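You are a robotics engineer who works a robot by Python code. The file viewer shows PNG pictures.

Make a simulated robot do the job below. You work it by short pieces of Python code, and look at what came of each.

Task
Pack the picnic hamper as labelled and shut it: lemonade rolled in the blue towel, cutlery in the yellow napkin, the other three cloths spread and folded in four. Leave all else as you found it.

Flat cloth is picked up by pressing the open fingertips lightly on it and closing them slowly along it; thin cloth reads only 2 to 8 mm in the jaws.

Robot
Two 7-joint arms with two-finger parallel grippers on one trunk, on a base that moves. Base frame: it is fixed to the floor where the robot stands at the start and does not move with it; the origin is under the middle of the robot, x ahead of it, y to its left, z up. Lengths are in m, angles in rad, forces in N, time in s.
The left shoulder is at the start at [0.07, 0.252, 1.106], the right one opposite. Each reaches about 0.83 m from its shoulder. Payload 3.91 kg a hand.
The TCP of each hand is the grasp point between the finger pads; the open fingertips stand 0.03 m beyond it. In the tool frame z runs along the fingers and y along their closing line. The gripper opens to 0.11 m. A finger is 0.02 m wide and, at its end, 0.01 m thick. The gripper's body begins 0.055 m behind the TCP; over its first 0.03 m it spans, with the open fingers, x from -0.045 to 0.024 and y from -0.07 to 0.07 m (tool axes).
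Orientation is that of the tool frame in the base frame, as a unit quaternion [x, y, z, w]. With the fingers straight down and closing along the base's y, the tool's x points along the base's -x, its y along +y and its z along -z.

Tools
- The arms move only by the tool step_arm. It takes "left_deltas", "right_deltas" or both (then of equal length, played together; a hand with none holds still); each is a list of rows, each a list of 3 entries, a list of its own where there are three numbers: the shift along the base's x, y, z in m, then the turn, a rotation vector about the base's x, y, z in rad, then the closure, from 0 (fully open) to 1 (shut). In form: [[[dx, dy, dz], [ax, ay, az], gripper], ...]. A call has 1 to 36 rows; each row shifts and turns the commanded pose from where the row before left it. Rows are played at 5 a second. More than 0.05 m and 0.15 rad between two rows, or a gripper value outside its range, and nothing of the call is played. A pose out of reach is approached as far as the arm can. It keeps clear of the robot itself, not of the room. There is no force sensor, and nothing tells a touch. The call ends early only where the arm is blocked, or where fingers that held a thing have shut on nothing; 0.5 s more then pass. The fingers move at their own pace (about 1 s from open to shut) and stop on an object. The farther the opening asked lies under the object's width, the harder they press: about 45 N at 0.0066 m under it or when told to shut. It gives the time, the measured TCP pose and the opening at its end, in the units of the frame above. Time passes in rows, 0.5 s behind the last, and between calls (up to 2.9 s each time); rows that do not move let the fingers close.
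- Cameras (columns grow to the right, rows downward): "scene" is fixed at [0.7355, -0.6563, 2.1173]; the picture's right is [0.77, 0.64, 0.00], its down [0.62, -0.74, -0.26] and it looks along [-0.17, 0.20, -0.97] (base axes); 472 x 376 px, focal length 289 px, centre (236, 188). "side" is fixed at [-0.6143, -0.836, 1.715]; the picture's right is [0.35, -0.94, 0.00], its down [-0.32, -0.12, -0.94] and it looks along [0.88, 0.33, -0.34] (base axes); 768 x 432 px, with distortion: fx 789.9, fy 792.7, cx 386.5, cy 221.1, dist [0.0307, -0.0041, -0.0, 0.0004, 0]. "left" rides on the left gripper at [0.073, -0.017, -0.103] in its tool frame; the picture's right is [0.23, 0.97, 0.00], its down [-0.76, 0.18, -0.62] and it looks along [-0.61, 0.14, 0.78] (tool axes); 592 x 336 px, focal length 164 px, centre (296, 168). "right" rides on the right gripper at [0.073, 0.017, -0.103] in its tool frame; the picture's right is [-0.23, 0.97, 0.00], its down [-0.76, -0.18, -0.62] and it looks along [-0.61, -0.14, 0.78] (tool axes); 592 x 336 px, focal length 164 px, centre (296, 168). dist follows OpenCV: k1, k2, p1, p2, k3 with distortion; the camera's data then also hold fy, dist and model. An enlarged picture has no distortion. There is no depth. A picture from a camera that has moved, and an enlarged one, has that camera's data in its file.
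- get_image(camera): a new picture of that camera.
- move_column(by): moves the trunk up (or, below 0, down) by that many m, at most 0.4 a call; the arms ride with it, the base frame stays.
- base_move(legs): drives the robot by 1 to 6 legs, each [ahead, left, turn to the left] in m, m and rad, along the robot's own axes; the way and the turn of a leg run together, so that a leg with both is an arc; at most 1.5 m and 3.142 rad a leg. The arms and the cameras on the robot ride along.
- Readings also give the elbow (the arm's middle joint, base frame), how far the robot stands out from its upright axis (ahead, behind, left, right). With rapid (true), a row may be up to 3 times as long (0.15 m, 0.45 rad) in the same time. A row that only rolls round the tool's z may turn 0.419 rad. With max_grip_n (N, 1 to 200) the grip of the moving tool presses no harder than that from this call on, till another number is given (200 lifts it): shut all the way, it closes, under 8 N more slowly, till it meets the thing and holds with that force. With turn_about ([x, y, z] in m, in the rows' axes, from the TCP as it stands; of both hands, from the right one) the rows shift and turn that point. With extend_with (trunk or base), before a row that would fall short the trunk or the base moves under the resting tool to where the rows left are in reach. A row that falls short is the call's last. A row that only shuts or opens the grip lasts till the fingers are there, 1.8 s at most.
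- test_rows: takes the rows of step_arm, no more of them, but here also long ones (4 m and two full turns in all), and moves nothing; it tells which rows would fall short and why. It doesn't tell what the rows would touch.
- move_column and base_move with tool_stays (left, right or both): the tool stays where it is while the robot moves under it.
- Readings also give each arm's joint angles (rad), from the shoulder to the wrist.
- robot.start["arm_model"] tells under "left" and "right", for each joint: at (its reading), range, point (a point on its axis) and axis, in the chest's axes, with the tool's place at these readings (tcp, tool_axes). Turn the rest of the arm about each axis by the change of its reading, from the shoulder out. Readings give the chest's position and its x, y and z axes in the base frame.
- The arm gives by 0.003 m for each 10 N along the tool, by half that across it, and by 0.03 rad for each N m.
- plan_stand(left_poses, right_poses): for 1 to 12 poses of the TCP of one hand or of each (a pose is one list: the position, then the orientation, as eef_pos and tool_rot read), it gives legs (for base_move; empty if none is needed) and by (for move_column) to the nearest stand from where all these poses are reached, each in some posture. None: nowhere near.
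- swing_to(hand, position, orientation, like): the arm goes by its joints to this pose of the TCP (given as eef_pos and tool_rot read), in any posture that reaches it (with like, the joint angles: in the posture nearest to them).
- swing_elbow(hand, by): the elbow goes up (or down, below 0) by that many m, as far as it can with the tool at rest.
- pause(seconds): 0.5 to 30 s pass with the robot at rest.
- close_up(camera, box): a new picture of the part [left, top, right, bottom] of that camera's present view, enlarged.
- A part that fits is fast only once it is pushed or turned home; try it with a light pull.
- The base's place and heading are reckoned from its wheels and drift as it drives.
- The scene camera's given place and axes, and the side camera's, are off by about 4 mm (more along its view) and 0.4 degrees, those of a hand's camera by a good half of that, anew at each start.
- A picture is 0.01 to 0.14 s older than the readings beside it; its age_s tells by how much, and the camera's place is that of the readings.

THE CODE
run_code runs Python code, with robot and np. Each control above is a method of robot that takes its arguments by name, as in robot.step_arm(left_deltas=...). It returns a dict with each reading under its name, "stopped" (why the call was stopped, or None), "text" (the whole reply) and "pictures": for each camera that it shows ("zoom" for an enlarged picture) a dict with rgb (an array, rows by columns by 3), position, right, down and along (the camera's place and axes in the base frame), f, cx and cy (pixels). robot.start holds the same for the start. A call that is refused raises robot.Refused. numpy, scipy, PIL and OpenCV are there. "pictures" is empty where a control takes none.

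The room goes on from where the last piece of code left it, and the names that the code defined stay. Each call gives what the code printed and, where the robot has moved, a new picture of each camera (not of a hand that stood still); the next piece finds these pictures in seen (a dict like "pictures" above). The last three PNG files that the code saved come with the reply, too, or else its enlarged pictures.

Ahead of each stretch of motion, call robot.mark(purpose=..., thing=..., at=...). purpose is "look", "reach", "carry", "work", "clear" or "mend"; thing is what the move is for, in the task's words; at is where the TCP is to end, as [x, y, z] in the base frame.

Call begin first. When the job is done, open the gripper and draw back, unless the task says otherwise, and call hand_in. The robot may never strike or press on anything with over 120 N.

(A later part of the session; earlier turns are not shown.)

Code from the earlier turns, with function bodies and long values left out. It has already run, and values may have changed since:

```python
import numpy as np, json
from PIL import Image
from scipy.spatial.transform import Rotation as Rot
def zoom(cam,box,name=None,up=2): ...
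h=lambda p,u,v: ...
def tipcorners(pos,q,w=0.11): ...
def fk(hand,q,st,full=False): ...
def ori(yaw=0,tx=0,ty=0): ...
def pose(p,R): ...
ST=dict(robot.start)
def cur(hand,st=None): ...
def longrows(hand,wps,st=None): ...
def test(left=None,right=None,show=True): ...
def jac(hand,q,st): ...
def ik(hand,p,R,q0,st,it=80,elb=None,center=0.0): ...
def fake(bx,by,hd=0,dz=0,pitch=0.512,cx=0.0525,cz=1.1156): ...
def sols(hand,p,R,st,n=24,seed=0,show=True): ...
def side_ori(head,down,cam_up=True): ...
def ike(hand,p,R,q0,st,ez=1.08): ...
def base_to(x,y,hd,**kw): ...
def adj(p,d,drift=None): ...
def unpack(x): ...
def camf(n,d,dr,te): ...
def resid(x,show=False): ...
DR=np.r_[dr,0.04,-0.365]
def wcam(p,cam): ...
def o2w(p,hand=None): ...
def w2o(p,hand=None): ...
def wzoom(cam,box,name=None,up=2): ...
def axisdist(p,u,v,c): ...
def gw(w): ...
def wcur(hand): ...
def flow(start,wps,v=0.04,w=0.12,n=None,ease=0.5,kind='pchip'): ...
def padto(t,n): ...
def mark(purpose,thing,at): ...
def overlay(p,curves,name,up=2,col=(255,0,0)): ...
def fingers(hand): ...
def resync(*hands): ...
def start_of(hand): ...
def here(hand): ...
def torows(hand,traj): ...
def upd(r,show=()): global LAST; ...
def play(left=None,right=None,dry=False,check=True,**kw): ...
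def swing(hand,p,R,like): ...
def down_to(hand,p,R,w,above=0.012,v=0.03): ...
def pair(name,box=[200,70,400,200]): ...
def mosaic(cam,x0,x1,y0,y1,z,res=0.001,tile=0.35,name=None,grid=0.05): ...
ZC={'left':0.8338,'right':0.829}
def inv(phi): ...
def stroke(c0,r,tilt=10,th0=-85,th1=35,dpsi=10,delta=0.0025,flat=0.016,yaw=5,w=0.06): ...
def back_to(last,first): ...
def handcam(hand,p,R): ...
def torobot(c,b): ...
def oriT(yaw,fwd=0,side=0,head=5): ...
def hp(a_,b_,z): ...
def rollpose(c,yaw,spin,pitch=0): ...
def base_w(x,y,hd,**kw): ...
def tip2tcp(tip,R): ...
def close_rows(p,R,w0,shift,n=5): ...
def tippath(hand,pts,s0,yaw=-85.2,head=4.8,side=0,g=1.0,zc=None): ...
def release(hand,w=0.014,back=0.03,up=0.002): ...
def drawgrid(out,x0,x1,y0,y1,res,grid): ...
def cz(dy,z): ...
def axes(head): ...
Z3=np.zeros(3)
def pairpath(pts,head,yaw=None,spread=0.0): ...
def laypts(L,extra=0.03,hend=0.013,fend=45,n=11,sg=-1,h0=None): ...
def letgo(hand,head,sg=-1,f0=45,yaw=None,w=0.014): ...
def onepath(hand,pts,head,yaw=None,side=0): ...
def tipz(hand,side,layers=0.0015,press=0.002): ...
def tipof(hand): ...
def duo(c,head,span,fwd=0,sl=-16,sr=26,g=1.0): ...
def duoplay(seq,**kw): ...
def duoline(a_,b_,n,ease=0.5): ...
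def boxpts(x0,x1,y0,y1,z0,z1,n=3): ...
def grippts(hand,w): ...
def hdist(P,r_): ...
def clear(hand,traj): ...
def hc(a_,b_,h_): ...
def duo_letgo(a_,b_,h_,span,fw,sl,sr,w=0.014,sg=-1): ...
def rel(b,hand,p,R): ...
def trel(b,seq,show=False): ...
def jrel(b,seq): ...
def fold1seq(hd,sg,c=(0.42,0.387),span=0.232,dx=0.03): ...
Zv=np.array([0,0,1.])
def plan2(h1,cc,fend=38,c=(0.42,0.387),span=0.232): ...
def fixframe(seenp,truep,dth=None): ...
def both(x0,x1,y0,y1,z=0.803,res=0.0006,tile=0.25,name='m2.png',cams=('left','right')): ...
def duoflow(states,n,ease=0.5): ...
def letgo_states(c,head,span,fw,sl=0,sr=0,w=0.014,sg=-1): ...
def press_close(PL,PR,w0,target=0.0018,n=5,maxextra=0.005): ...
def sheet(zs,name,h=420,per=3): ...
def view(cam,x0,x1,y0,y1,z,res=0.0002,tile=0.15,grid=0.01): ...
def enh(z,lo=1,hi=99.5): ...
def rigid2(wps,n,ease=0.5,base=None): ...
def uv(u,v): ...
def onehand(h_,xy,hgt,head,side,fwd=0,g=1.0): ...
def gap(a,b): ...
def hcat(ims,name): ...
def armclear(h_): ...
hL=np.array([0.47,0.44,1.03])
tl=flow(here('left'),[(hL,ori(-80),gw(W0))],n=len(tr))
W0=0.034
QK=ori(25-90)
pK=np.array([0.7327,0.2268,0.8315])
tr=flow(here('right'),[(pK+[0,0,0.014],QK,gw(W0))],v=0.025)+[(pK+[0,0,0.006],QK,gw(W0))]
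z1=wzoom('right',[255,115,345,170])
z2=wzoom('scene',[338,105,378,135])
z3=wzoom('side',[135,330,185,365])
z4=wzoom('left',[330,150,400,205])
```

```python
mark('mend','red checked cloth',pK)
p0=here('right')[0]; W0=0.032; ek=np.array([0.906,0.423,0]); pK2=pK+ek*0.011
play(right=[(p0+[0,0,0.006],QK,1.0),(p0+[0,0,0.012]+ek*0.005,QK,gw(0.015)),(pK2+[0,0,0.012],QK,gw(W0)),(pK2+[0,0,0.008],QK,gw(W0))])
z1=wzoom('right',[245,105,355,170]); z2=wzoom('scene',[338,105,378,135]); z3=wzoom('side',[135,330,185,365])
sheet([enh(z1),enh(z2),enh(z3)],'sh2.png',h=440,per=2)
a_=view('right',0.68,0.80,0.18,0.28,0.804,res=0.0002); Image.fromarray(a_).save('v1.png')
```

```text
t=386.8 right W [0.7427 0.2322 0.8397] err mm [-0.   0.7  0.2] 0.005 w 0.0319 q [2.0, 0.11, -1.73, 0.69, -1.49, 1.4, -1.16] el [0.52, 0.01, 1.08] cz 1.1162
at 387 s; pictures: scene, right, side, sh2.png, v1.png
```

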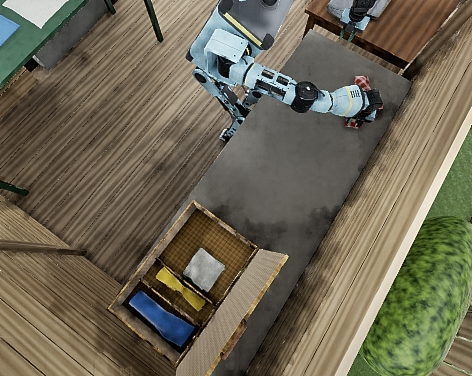

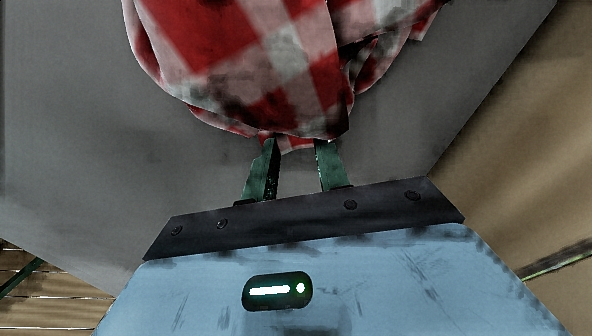

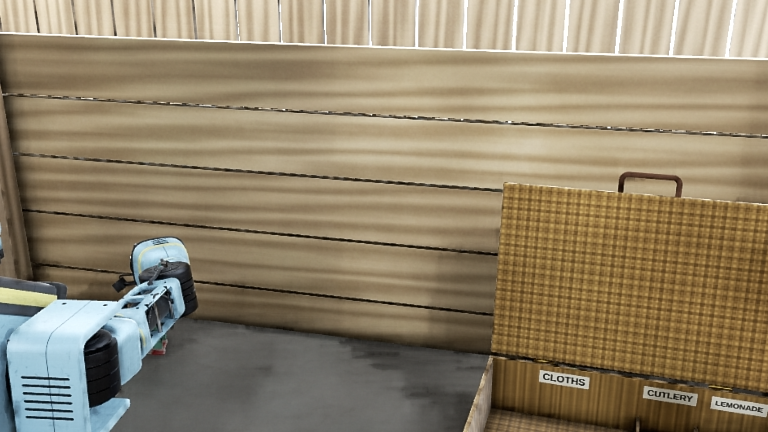

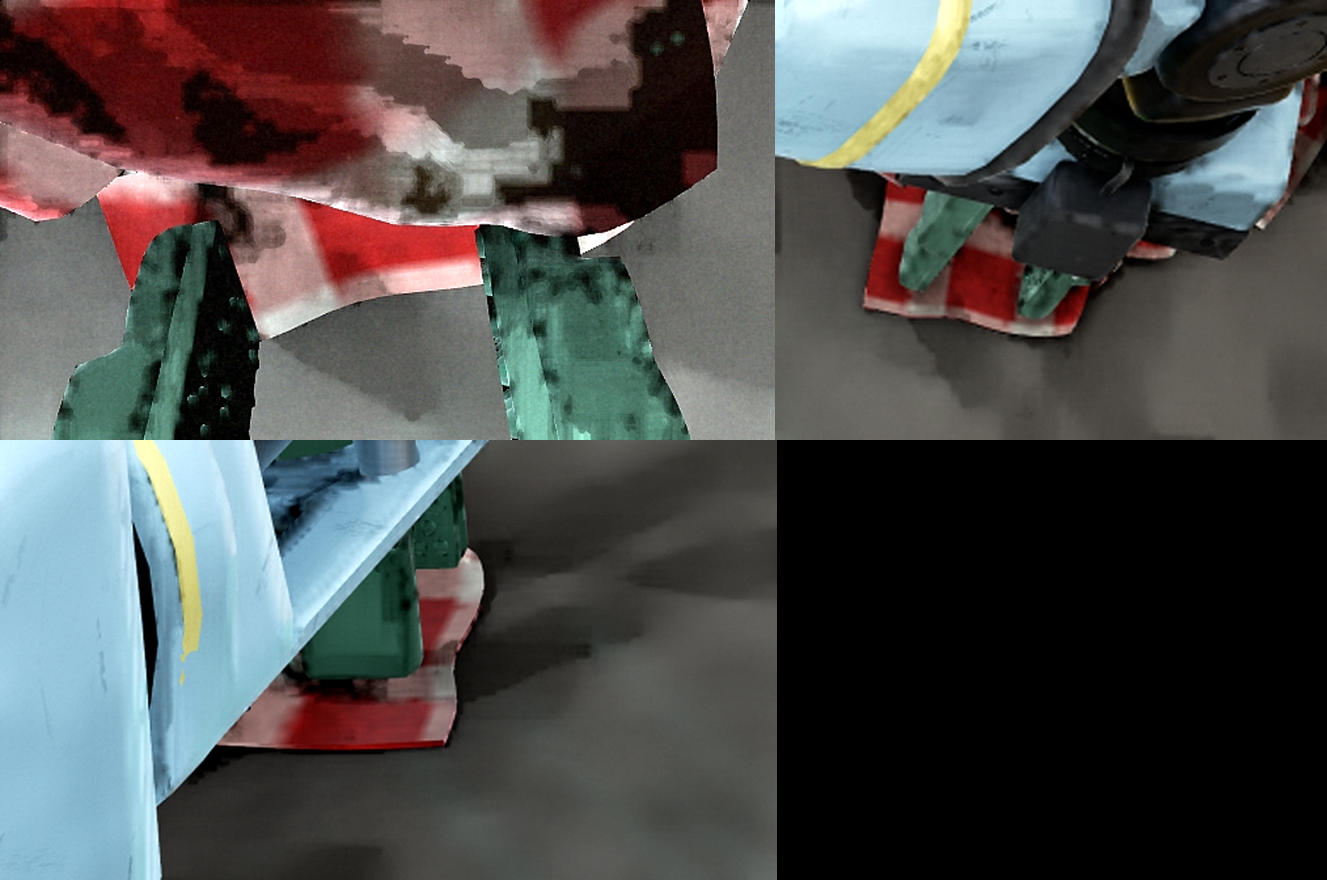

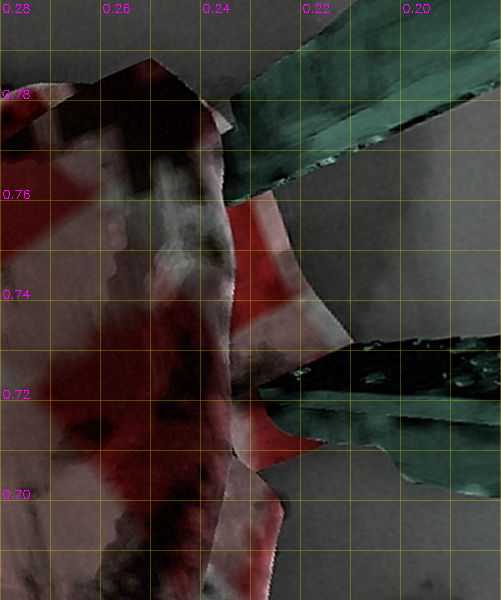

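```python
W0=0.034; pK2=np.array([0.741,0.2265,0.8285])
play(right=[(pK2+[0,0,0.007],QK,gw(W0)),(pK2,QK,gw(W0)),(pK2,QK,gw(W0))])
t=close_rows(pK2,QK,W0,Z3,6)
play(right=t[:6])
z1=wzoom('right',[245,105,355,170]); z2=wzoom('scene',[338,105,378,135]); z3=wzoom('side',[135,330,185,365])
sheet([enh(z1),enh(z2),enh(z3)],'sh2.png',h=440,per=2)
```

```text
t=388.0 right W [0.7412 0.2268 0.8321] err mm [0.2 0.3 3.6] 0.004 w 0.0338 q [1.99, 0.13, -1.74, 0.72, -1.49, 1.38, -1.15] el [0.52, 0.0, 1.07] cz 1.1164
t=390.6 right W [0.7416 0.2274 0.8321] err mm [0.6 0.9 3.6] 0.008 w 0.013 q [1.99, 0.13, -1.74, 0.72, -1.49, 1.38, -1.15] el [0.52, 0.0, 1.07] cz 1.1164
at 391 s; pictures: scene, right, side, sh2.png
```

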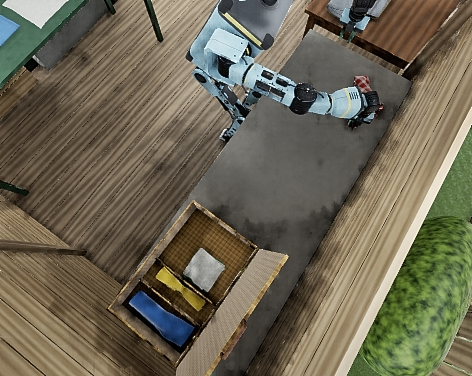

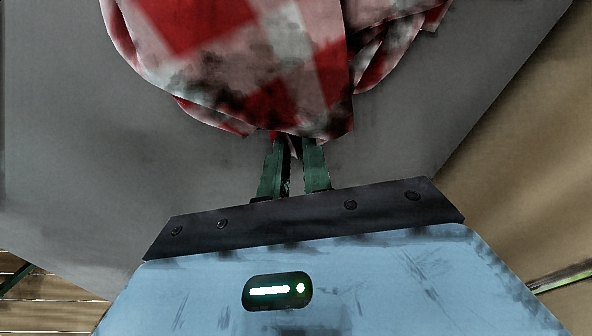

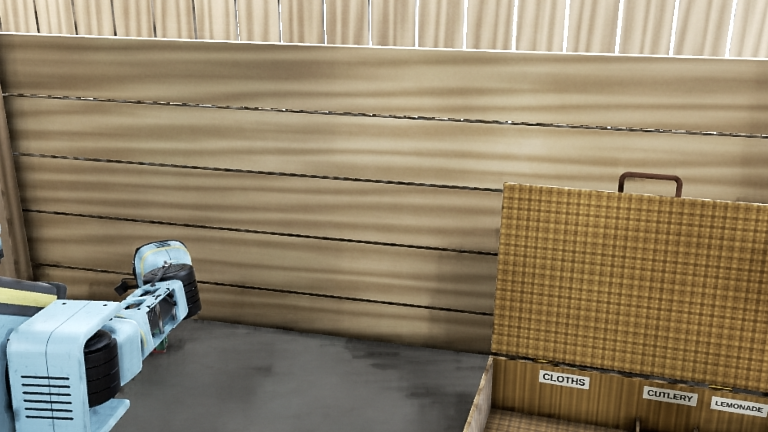

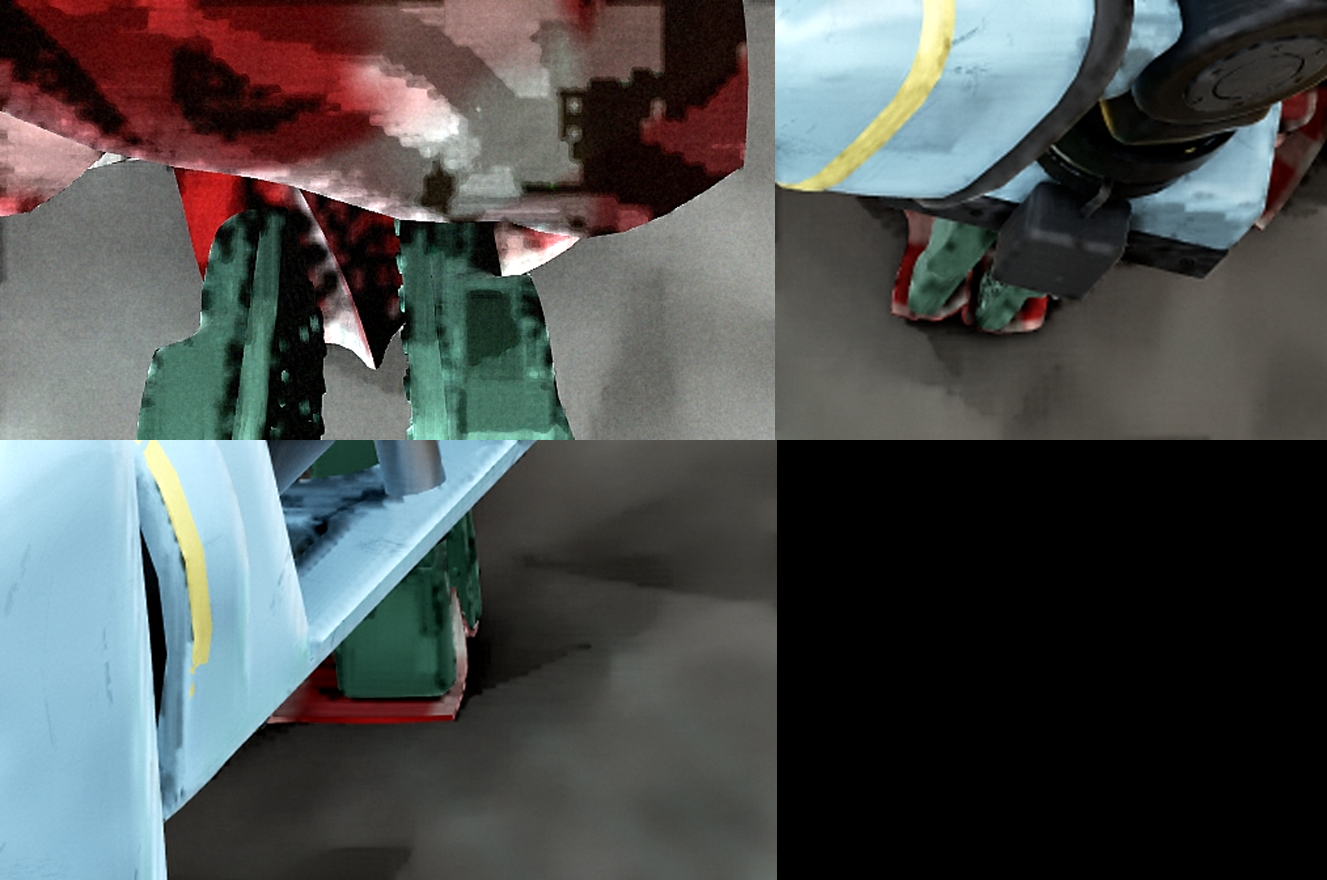

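```python
play(right=[(pK2,QK,1.0),(pK2+[0,0,0.0005],QK,1.0)])
if ST['right_gripper_width']>0.001:
    pe=np.array([0.56,-0.03,0.832+0.11]); Qe=ori(-60)
    tr=flow(here('right'),[(pK2+[-0.004,-0.008,0.02],QK,1),(pK2+[-0.05,-0.09,0.07],QK,1),(pe,Qe,1)],v=0.03)
    mark('work','red checked cloth',pe); play(right=tr)
    m=view('scene',0.45,0.88,-0.08,0.58,0.805,res=0.0005,tile=0.17,grid=0.05); Image.fromarray(m).save('v1.png')
    RD=wzoom('side',[25,280,300,400],'rd.png',up=2)
```

```text
t=391.7 right W [0.7412 0.2273 0.8321] err mm [0.2 0.8 3.1] 0.007 w 0.0023 q [1.99, 0.13, -1.74, 0.73, -1.5, 1.38, -1.14] el [0.52, 0.0, 1.07] cz 1.1163
t=394.7 right W [ 0.5602 -0.0297  0.9418] err mm [ 0.2  0.3 -0.2] 0.003 w 0.0023 q [2.3, 1.19, -1.76, 2.13, -1.5, 1.54, -0.9] el [0.41, -0.31, 1.14] cz 1.117
at 396 s; pictures: scene, right, side, v1.png, rd.png
```

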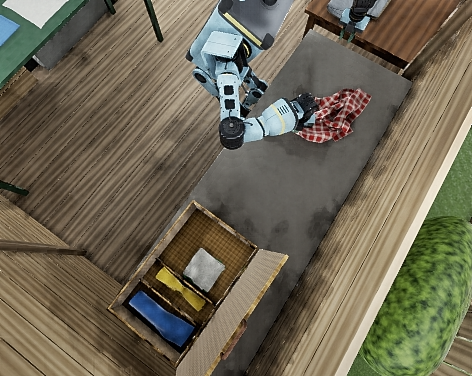

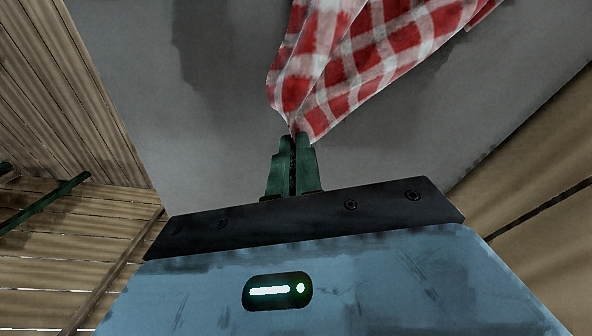

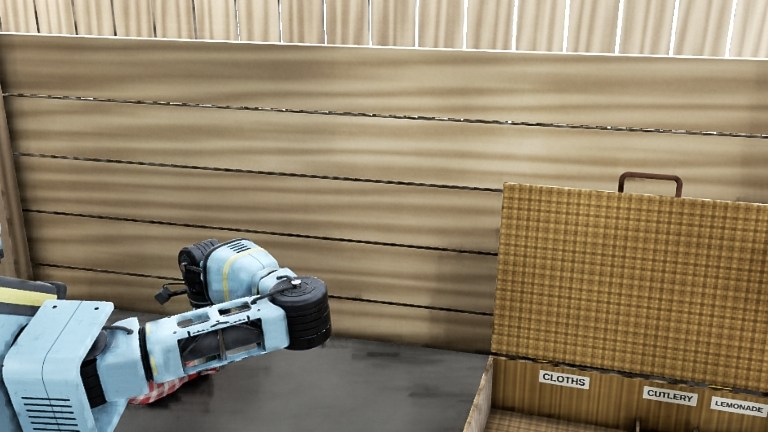

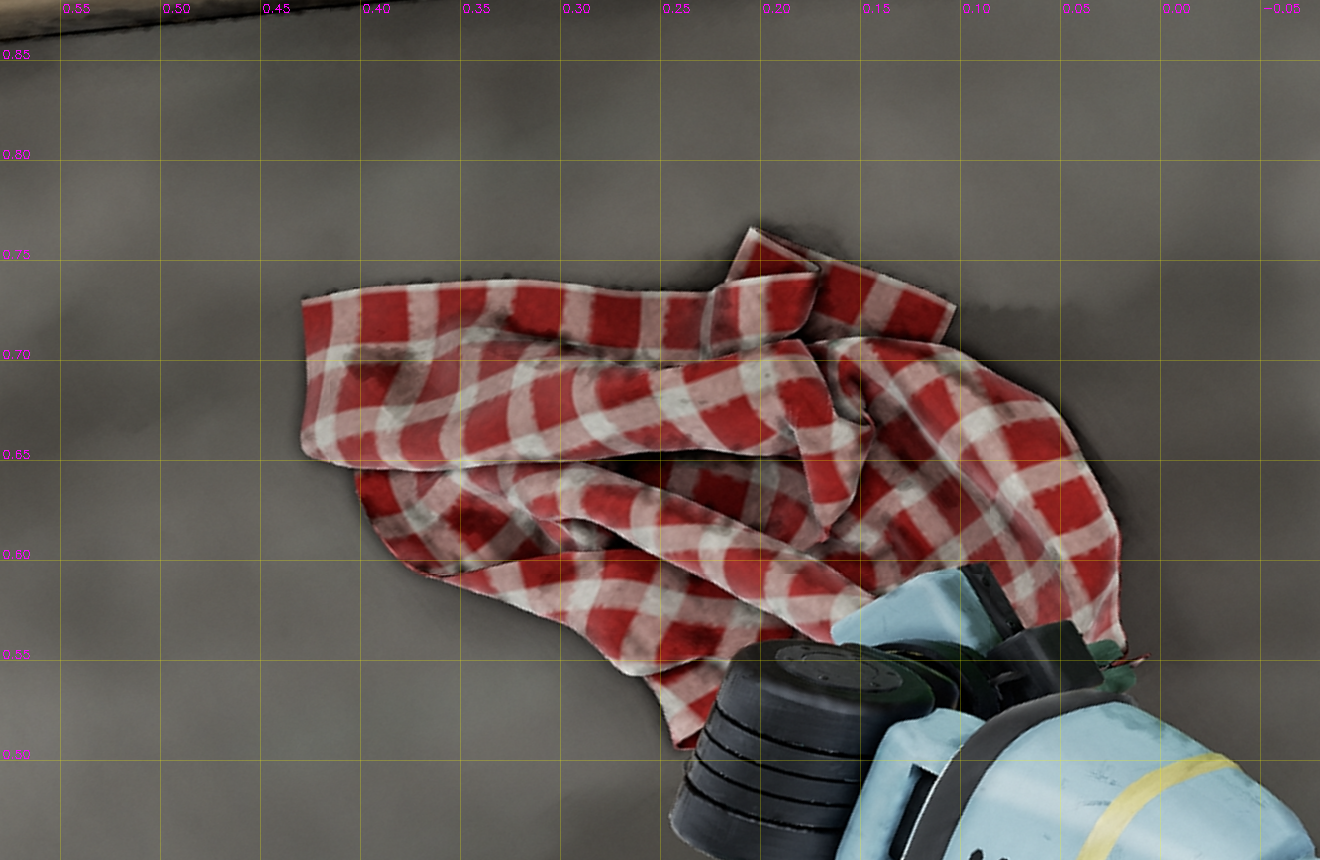

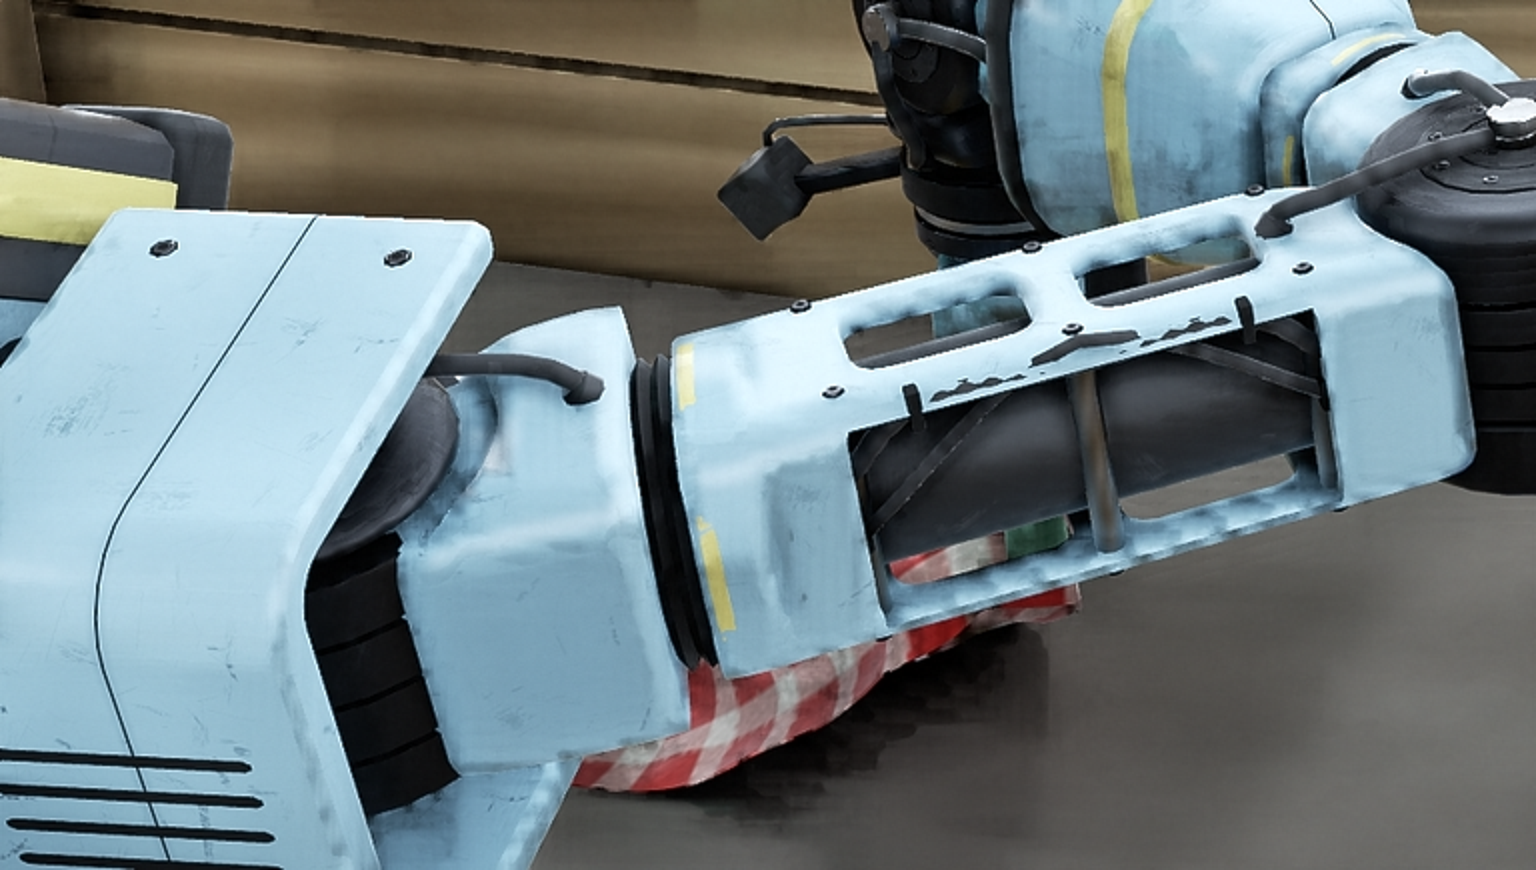

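```python
a_=view('left',0.42,0.80,0.02,0.48,0.805,res=0.0005,tile=0.2,grid=0.05); Image.fromarray(a_).save('v1.png')
z2=wzoom('left',[250,110,420,210],'a2.png',up=2)
z1=wzoom('right',[240,0,520,160],'a1.png',up=2)
```

```text
at 396 s; pictures: v1.png, a2.png, a1.png
```

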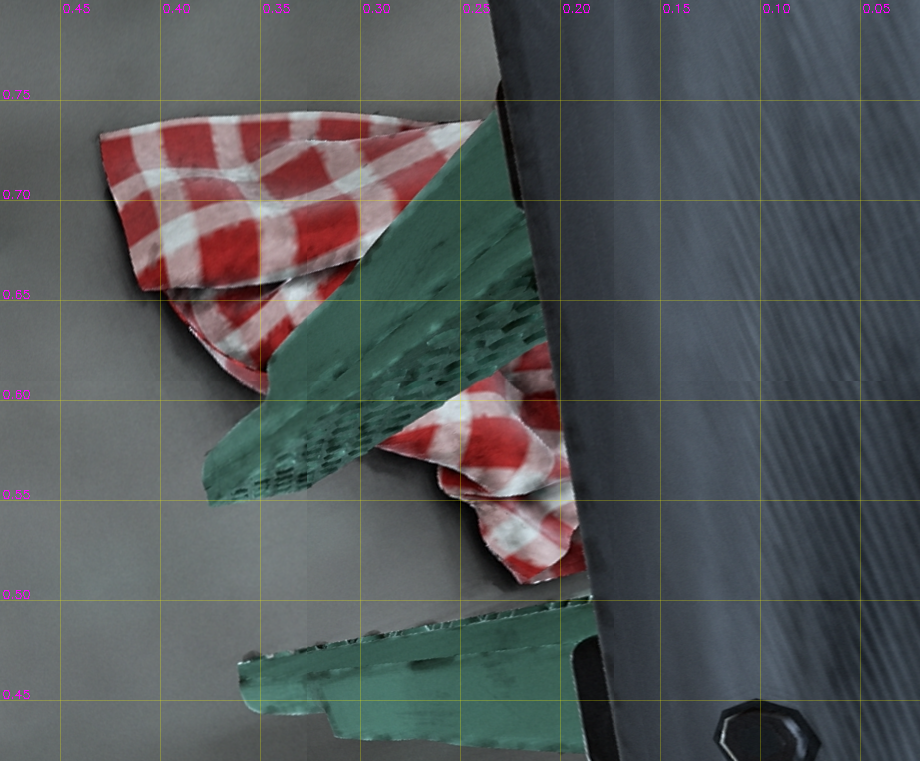

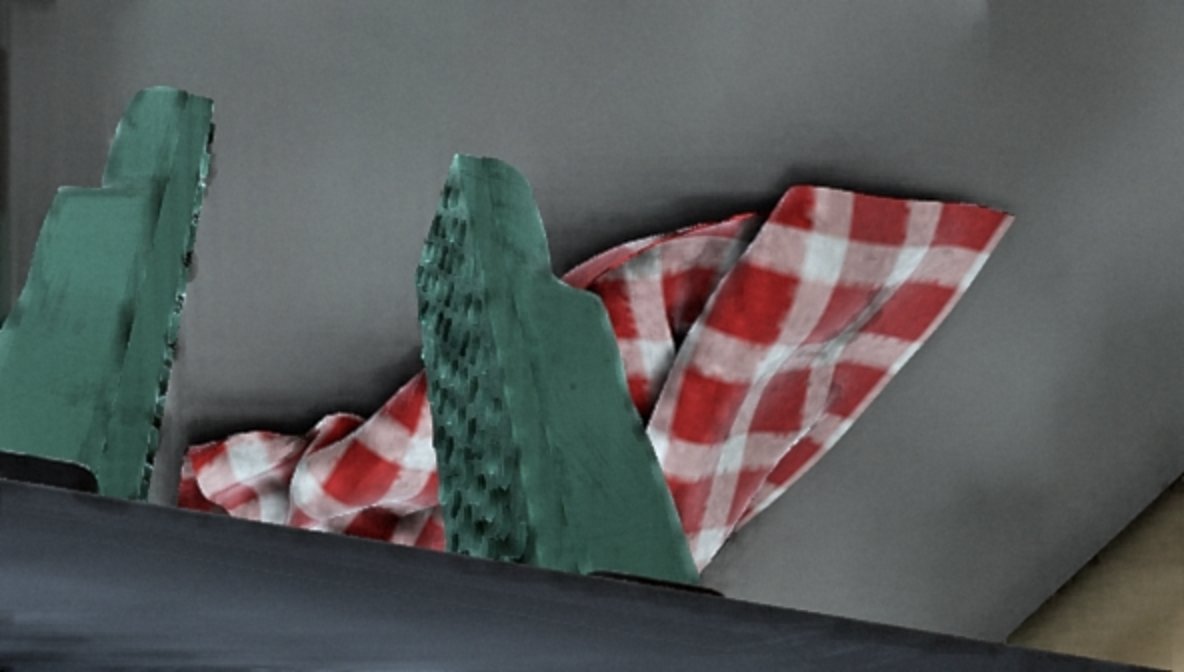

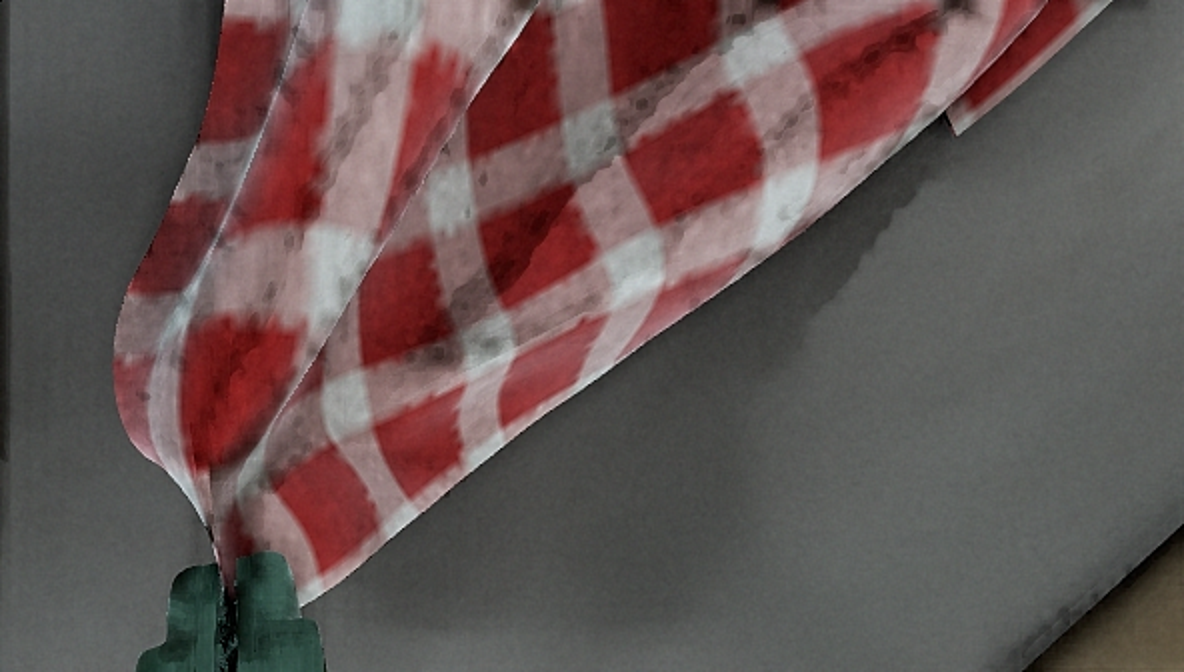

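```python
pd=np.array([0.505,-0.04,0.832+0.008])
tr=flow(here('right'),[(pd,Qe,1)],v=0.025)+[(pd,Qe,gw(0.016)),(pd+[0,0,0.004],Qe,gw(0.018)),(pd+[0,0,0.03],Qe,gw(0.02))]
W0=0.036
QR_=oriT(-20,0,0,0); hR=np.array([0.725,0.125,0.832+0.10])
tr2=flow(tr[-1],[(np.array([0.58,0.0,0.95]),ori(-45),gw(0.03)),(hR,QR_,gw(W0))],v=0.042)
QL_=oriT(0,15,0,0); hL=tip2tcp(np.array([0.715,0.405,0.802+0.09]),QL_)
tl=flow(here('left'),[(hL,QL_,gw(W0))],n=len(tr)+len(tr2))
if play(left=tl,right=tr+tr2,dry=True):
    mark('clear','red checked cloth',tr[-1][0]); play(left=tl[:len(tr)],right=tr); mark('reach','red checked cloth',hR); play(left=tl[len(tr):],right=tr2)
    a_=view('left',0.64,0.80,0.32,0.48,0.804,res=0.00025); b_=view('right',0.64,0.80,0.04,0.22,0.804,res=0.00025); hcat([a_,b_],'v1.png')
    _=pair('p.png',[180,0,420,180])
```

```text
17 rows: every row is in reach
t=398.4 left W [0.5965 0.4216 0.9718] err mm [-0.2  0.3  0. ] 0.004 w 0.0335 q [2.26, 0.45, -1.67, 1.49, 1.67, -1.43, 0.12] el [0.35, 0.62, 1.16] cz 1.117
t=398.4 right W [ 0.5052 -0.0398  0.8698] err mm [ 0.2  0.2 -0.2] 0.003 w 0.0207 q [2.17, 1.28, -1.86, 2.31, -1.7, 1.4, -0.79] el [0.39, -0.33, 1.11] cz 1.117
t=400.6 left W [0.7064 0.4045 0.9212] err mm [-0.9 -0.5  0.3] 0.006 w 0.0364 q [2.15, 0.14, -1.72, 0.95, 1.57, -1.27, 0.56] el [0.4, 0.53, 1.12] cz 1.1164
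t=400.6 right W [0.7248 0.1248 0.9315] err mm [-0.2 -0.2 -0.5] 0.006 w 0.0356 q [2.18, 0.51, -1.72, 1.22, -1.45, 1.51, -1.83] el [0.52, -0.12, 1.13] cz 1.1164
at 401 s; pictures: scene, right, left, side, v1.png, p.png
```

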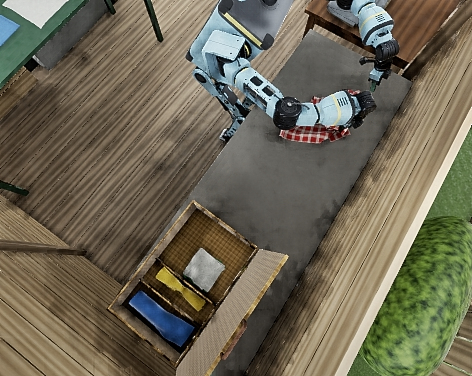

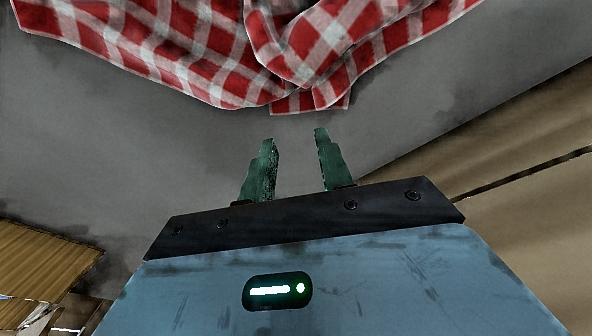

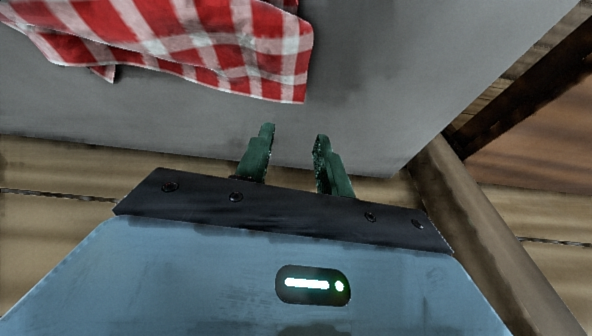

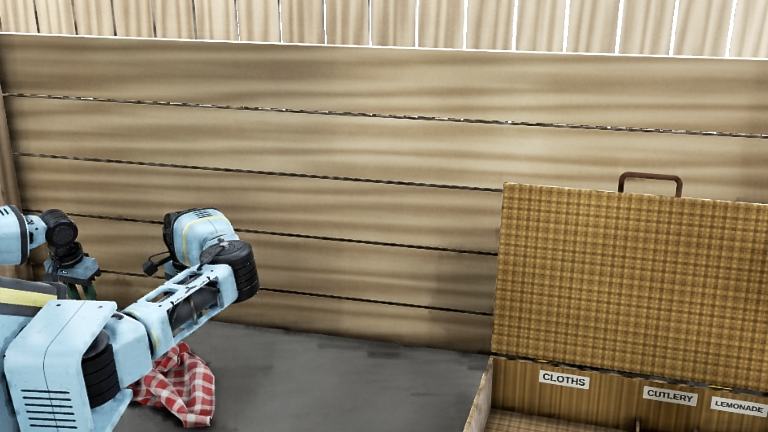

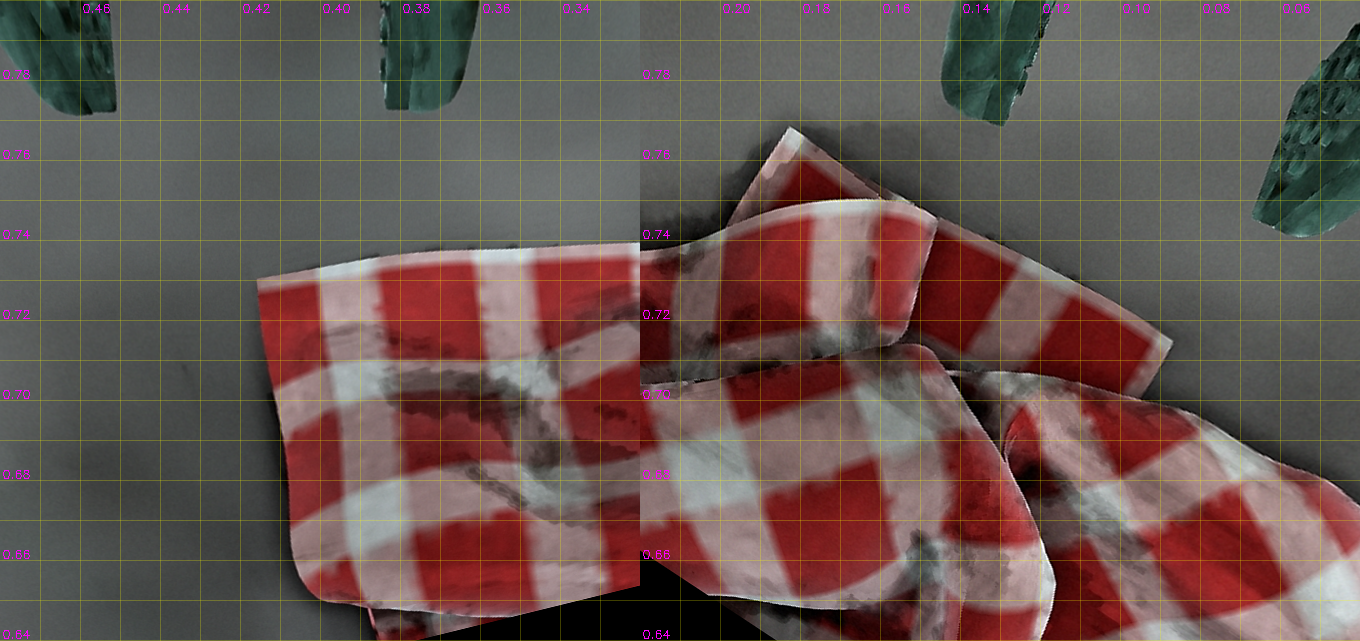

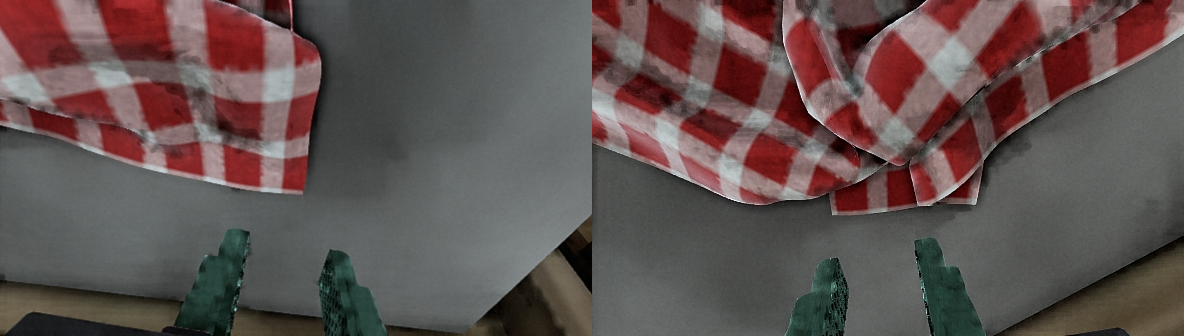

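```python
W0=0.04; G=gw(W0)
QR_=ori(-27.5); pR=np.array([0.7148,0.087,0])+0.028*np.array([0.46,0.89,0])+0.007*np.array([-0.89,0.46,0]); pR[2]=0.832
QL_=oriT(7,12,0,7); TLp=np.array([0.7295,0.3875,tipz('left',12,0,0)]); pL=tip2tcp(TLp,QL_)
tl=flow(here('left'),[(pL+[0,0,0.03],QL_,G),(pL+[0,0,0.013],QL_,G)],v=0.028)+[(pL+[0,0,0.005],QL_,G)]
tr=flow(here('right'),[(pR+[0,0,0.03],QR_,G),(pR+[0,0,0.013],QR_,G)],n=len(tl)-1)+[(pR+[0,0,0.005],QR_,G)]
if play(left=tl+[(pL-[0,0,0.004],QL_,G)],right=tr+[(pR-[0,0,0.004],QR_,G)],dry=True):
    play(left=tl,right=tr)
    press_close((pL-[0,0,0.003],QL_),(pR-[0,0,0.0033],QR_),W0,target=0.0035,n=7)
    _=pair('p.png',[220,60,380,190])
```

```text
6 rows: every row is in reach
t=402.1 left W [0.7231 0.387  0.8399] err mm [-0.2  0.3  0.1] 0.005 w 0.0394 q [1.99, -0.06, -1.72, 0.59, 1.53, -1.24, 0.54] el [0.41, 0.46, 1.07] cz 1.1164
t=402.1 right W [0.7221 0.1153 0.8366] err mm [ 0.7  0.2 -0.4] 0.006 w 0.0398 q [2.04, 0.52, -1.76, 1.22, -1.54, 1.36, -1.7] el [0.52, -0.13, 1.09] cz 1.1164
t=402.6 left W [0.723  0.3873 0.8345] err mm [-0.3  0.6  2.7] 0.004 w 0.0392 q [1.98, -0.07, -1.71, 0.57, 1.52, -1.23, 0.53] el [0.41, 0.46, 1.07] cz 1.1164
t=402.6 right W [0.7218 0.1157 0.8315] err mm [0.3 0.6 2.8] 0.007 w 0.0398 q [2.02, 0.52, -1.76, 1.22, -1.55, 1.35, -1.7] el [0.52, -0.12, 1.08] cz 1.1164
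t=406.6 left W [0.7228 0.3861 0.835 ] err mm [-0.6 -0.6  4. ] 0.006 w 0.002 q [1.98, -0.06, -1.71, 0.58, 1.52, -1.23, 0.53] el [0.41, 0.46, 1.07] cz 1.1163
t=406.6 right W [0.7218 0.1164 0.8315] err mm [0.3 1.3 3.5] 0.007 w 0.0018 q [2.02, 0.52, -1.76, 1.22, -1.55, 1.34, -1.7] el [0.52, -0.12, 1.08] cz 1.1163
at 407 s; pictures: scene, right, left, side, p.png
```

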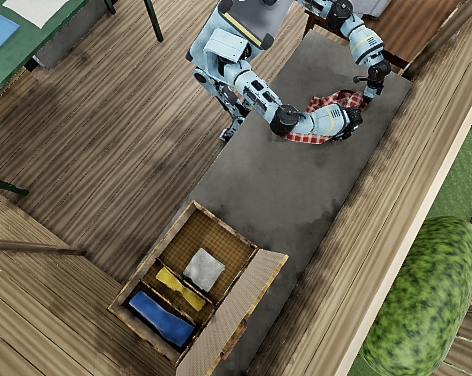

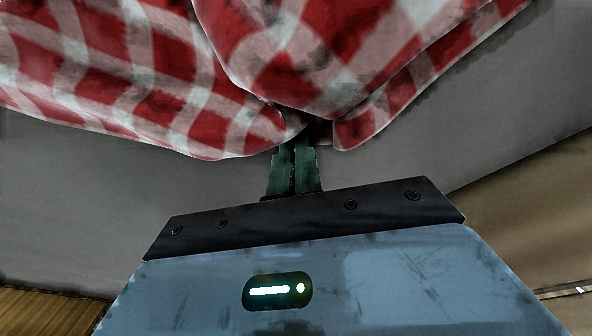

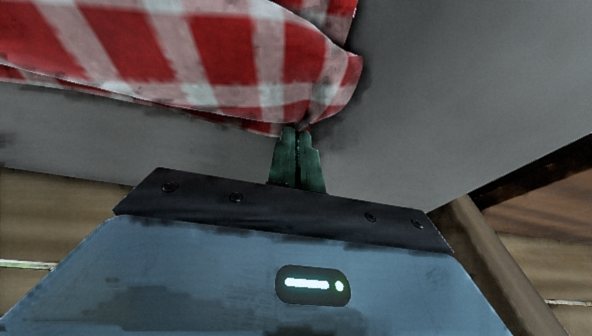

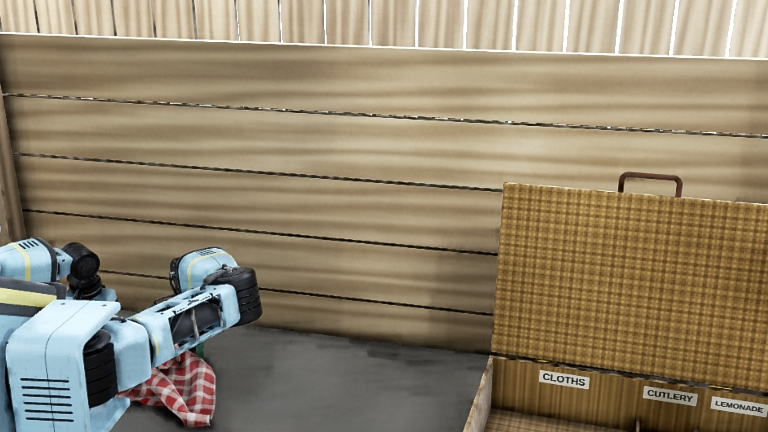

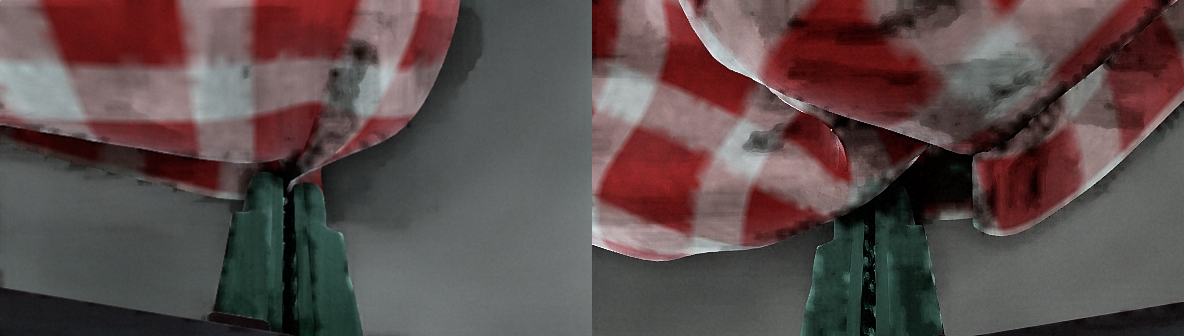

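```python
def edge2(c,head,span,fwd,g=1.0):
    "both hands closing along the held edge"
    e1,e2=axes(head); out=[]
    for h_,sg in(('left',1),('right',-1)):
        Q=oriT(head,fwd,0,head); T=np.array(c,float)+e2*sg*span/2; T[2]=ZC[h_]-0.03+c[2]; out.append((tip2tcp(T,Q),Q,g))
    return out
l0,r0=here('left'),here('right')
E1=edge2([0.70,0.245,0.10],4,0.295,12); E2=edge2([0.60,0.25,0.30],11,0.33,18)
tl=flow(l0,[(l0[0]+[0.002,0.002,0.03],l0[1],1),E1[0],E2[0]],n=15); tr=flow(r0,[(r0[0]+[0.006,-0.005,0.03],r0[1],1),E1[1],E2[1]],n=15)
print([round(float(np.linalg.norm((a[0]+a[1].apply([0,0,.03]))-(b[0]+b[1].apply([0,0,.03])))),3) for a,b in zip(tl,tr)])
if play(left=tl,right=tr,dry=True):
    mark('work','red checked cloth',E2[0][0]); play(left=tl,right=tr)
    z4=wzoom('side',[40,200,300,432]); z5=wzoom('scene',[280,40,400,150])
    sheet([z4,z5],'sh2.png',h=600,per=2)
```

```text
[0.278, 0.281, 0.285, 0.288, 0.293, 0.299, 0.305, 0.31, 0.315, 0.319, 0.321, 0.324, 0.326, 0.328, 0.33]
15 rows: every row is in reach
t=410.2 left W [0.5596 0.4106 1.1326] err mm [0.2 0.4 0.3] 0.005 w 0.002 q [2.56, 0.46, -1.6, 1.61, 1.73, -1.59, 1.08] el [0.32, 0.62, 1.25] cz 1.1165
t=410.2 right W [0.6232 0.0869 1.13  ] err mm [ 0.9  0.6 -0.5] 0.006 w 0.0016 q [2.57, 0.79, -1.59, 1.83, -1.44, 1.66, -2.04] el [0.47, -0.22, 1.23] cz 1.1165
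at 411 s; pictures: scene, right, left, side, sh2.png
```

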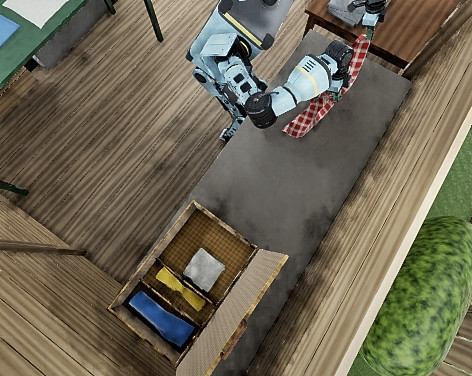

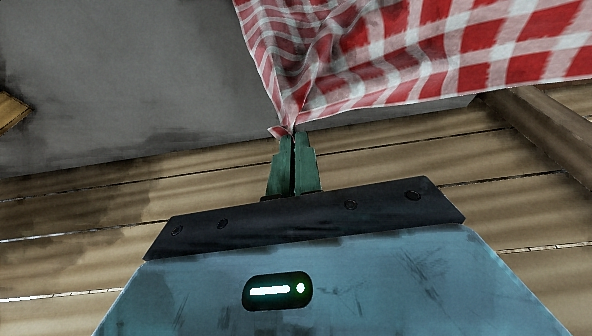

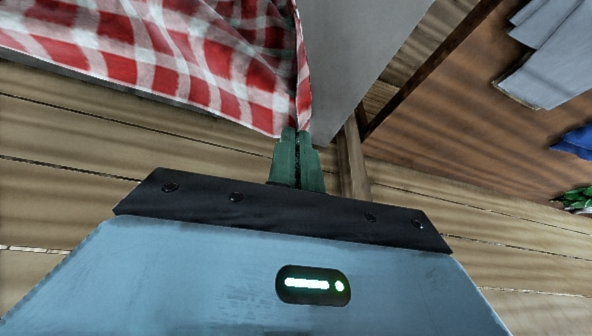

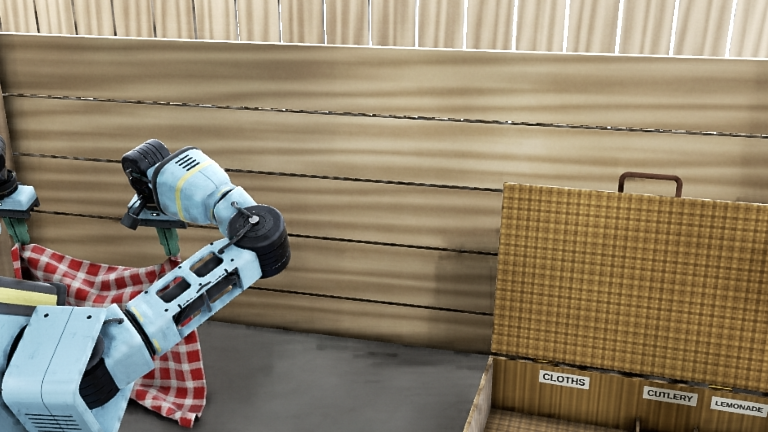

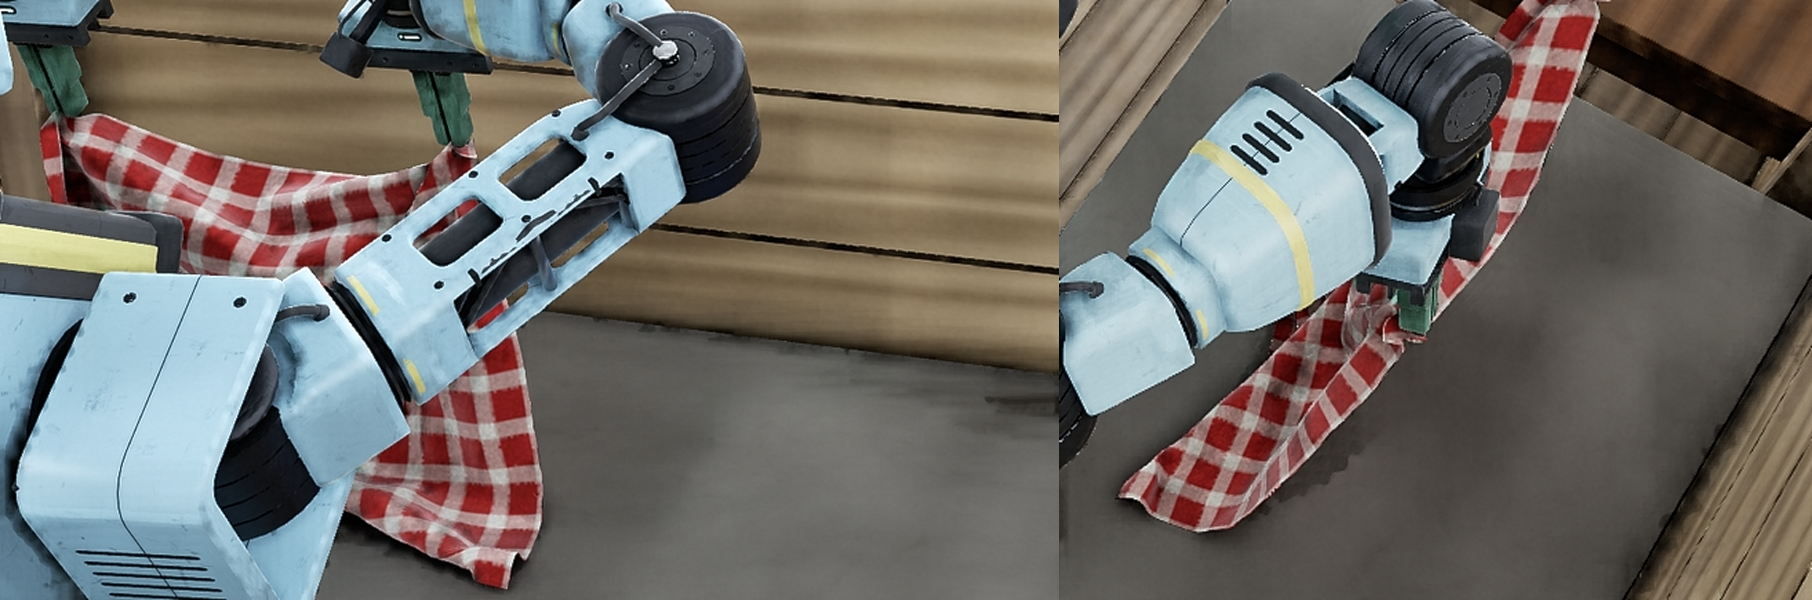

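```python
bw=o2w([ST['robot x, y, heading'][0],ST['robot x, y, heading'][1],0]); hb=float(np.degrees(ST['robot x, y, heading'][2]+DR[2])); e1b,e2b=axes(hb); print(bw,hb)
def ahead(d,h,c=0): return bw+e1b*d+e2b*c+Zv*h
for d,h,f in [(0.47,0.46,35),(0.47,0.46,25),(0.44,0.46,30),(0.40,0.46,30),(0.50,0.47,30),(0.40,0.25,10),(0.36,0.25,5),(0.74,0.005,25),(0.76,0.005,30),(0.78,0.005,35),(0.72,0.005,15)]:
    s=edge2(ahead(d,h),hb,0.345,f); s0=edge2(ahead(0.55,0.3),hb,0.345,20)
    r=test(left=[(w2o(a[0][0],'left'),Rot.from_euler('z',-DR[2])*a[0][1],1) for a in (s0,s)],right=[(w2o(a[1][0],'right'),Rot.from_euler('z',-DR[2])*a[1][1],1) for a in (s0,s)],show=False); print(d,h,f,r['text'][:260])
```

```text
[0.06004885 0.16834416 0.        ] 14.969774891114255
0.47 0.46 35 every row is in reach
0.47 0.46 25 every row is in reach
0.44 0.46 30 every row is in reach
0.4 0.46 30 every row is in reach
0.5 0.47 30 every row is in reach
0.4 0.25 10 every row is in reach
0.36 0.25 5 every row is in reach
0.74 0.005 25 every row is in reach
0.76 0.005 30 every row is in reach
0.78 0.005 35 every row is in reach
0.72 0.005 15 every row is in reach
at 411 s; pictures: scene, side
```

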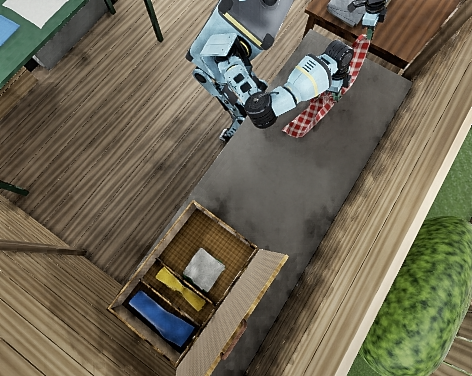

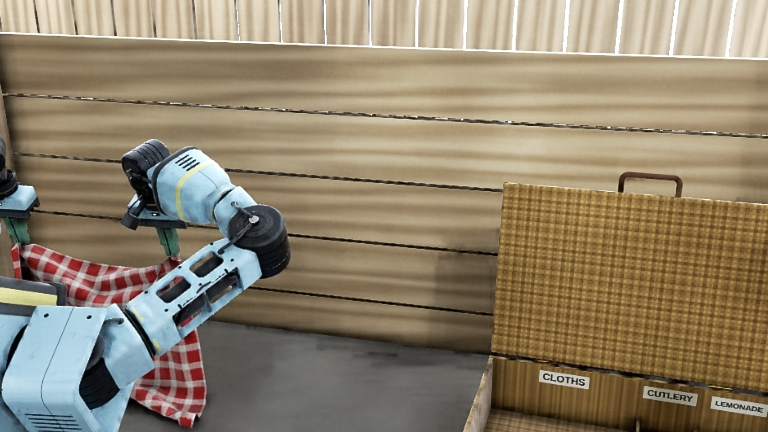

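```python
def tseq(ss):
    r=test(left=[(w2o(a[0][0],'left'),Rot.from_euler('z',-DR[2])*a[0][1],1) for a in ss],right=[(w2o(a[1][0],'right'),Rot.from_euler('z',-DR[2])*a[1][1],1) for a in ss],show=False); return r['text'][:300]
s0=edge2(ahead(0.5,0.44),hb,0.345,25)
for d,h,f in [(0.35,0.45,25),(0.33,0.45,25),(0.31,0.45,25),(0.31,0.45,18),(0.29,0.45,18),(0.79,0.005,38),(0.80,0.005,40),(0.82,0.005,45)]:
    print(d,h,f,tseq([s0,edge2(ahead(d,h),hb,0.345,f)]))
```

```text
0.35 0.45 25 every row is in reach
0.33 0.45 25 every row is in reach
0.31 0.45 25 every row is in reach
0.31 0.45 18 every row is in reach
0.29 0.45 18 every row is in reach
0.79 0.005 38 every row is in reach
0.8 0.005 40 every row is in reach
0.82 0.005 45 every row is in reach
at 411 s; pictures: scene, side
```

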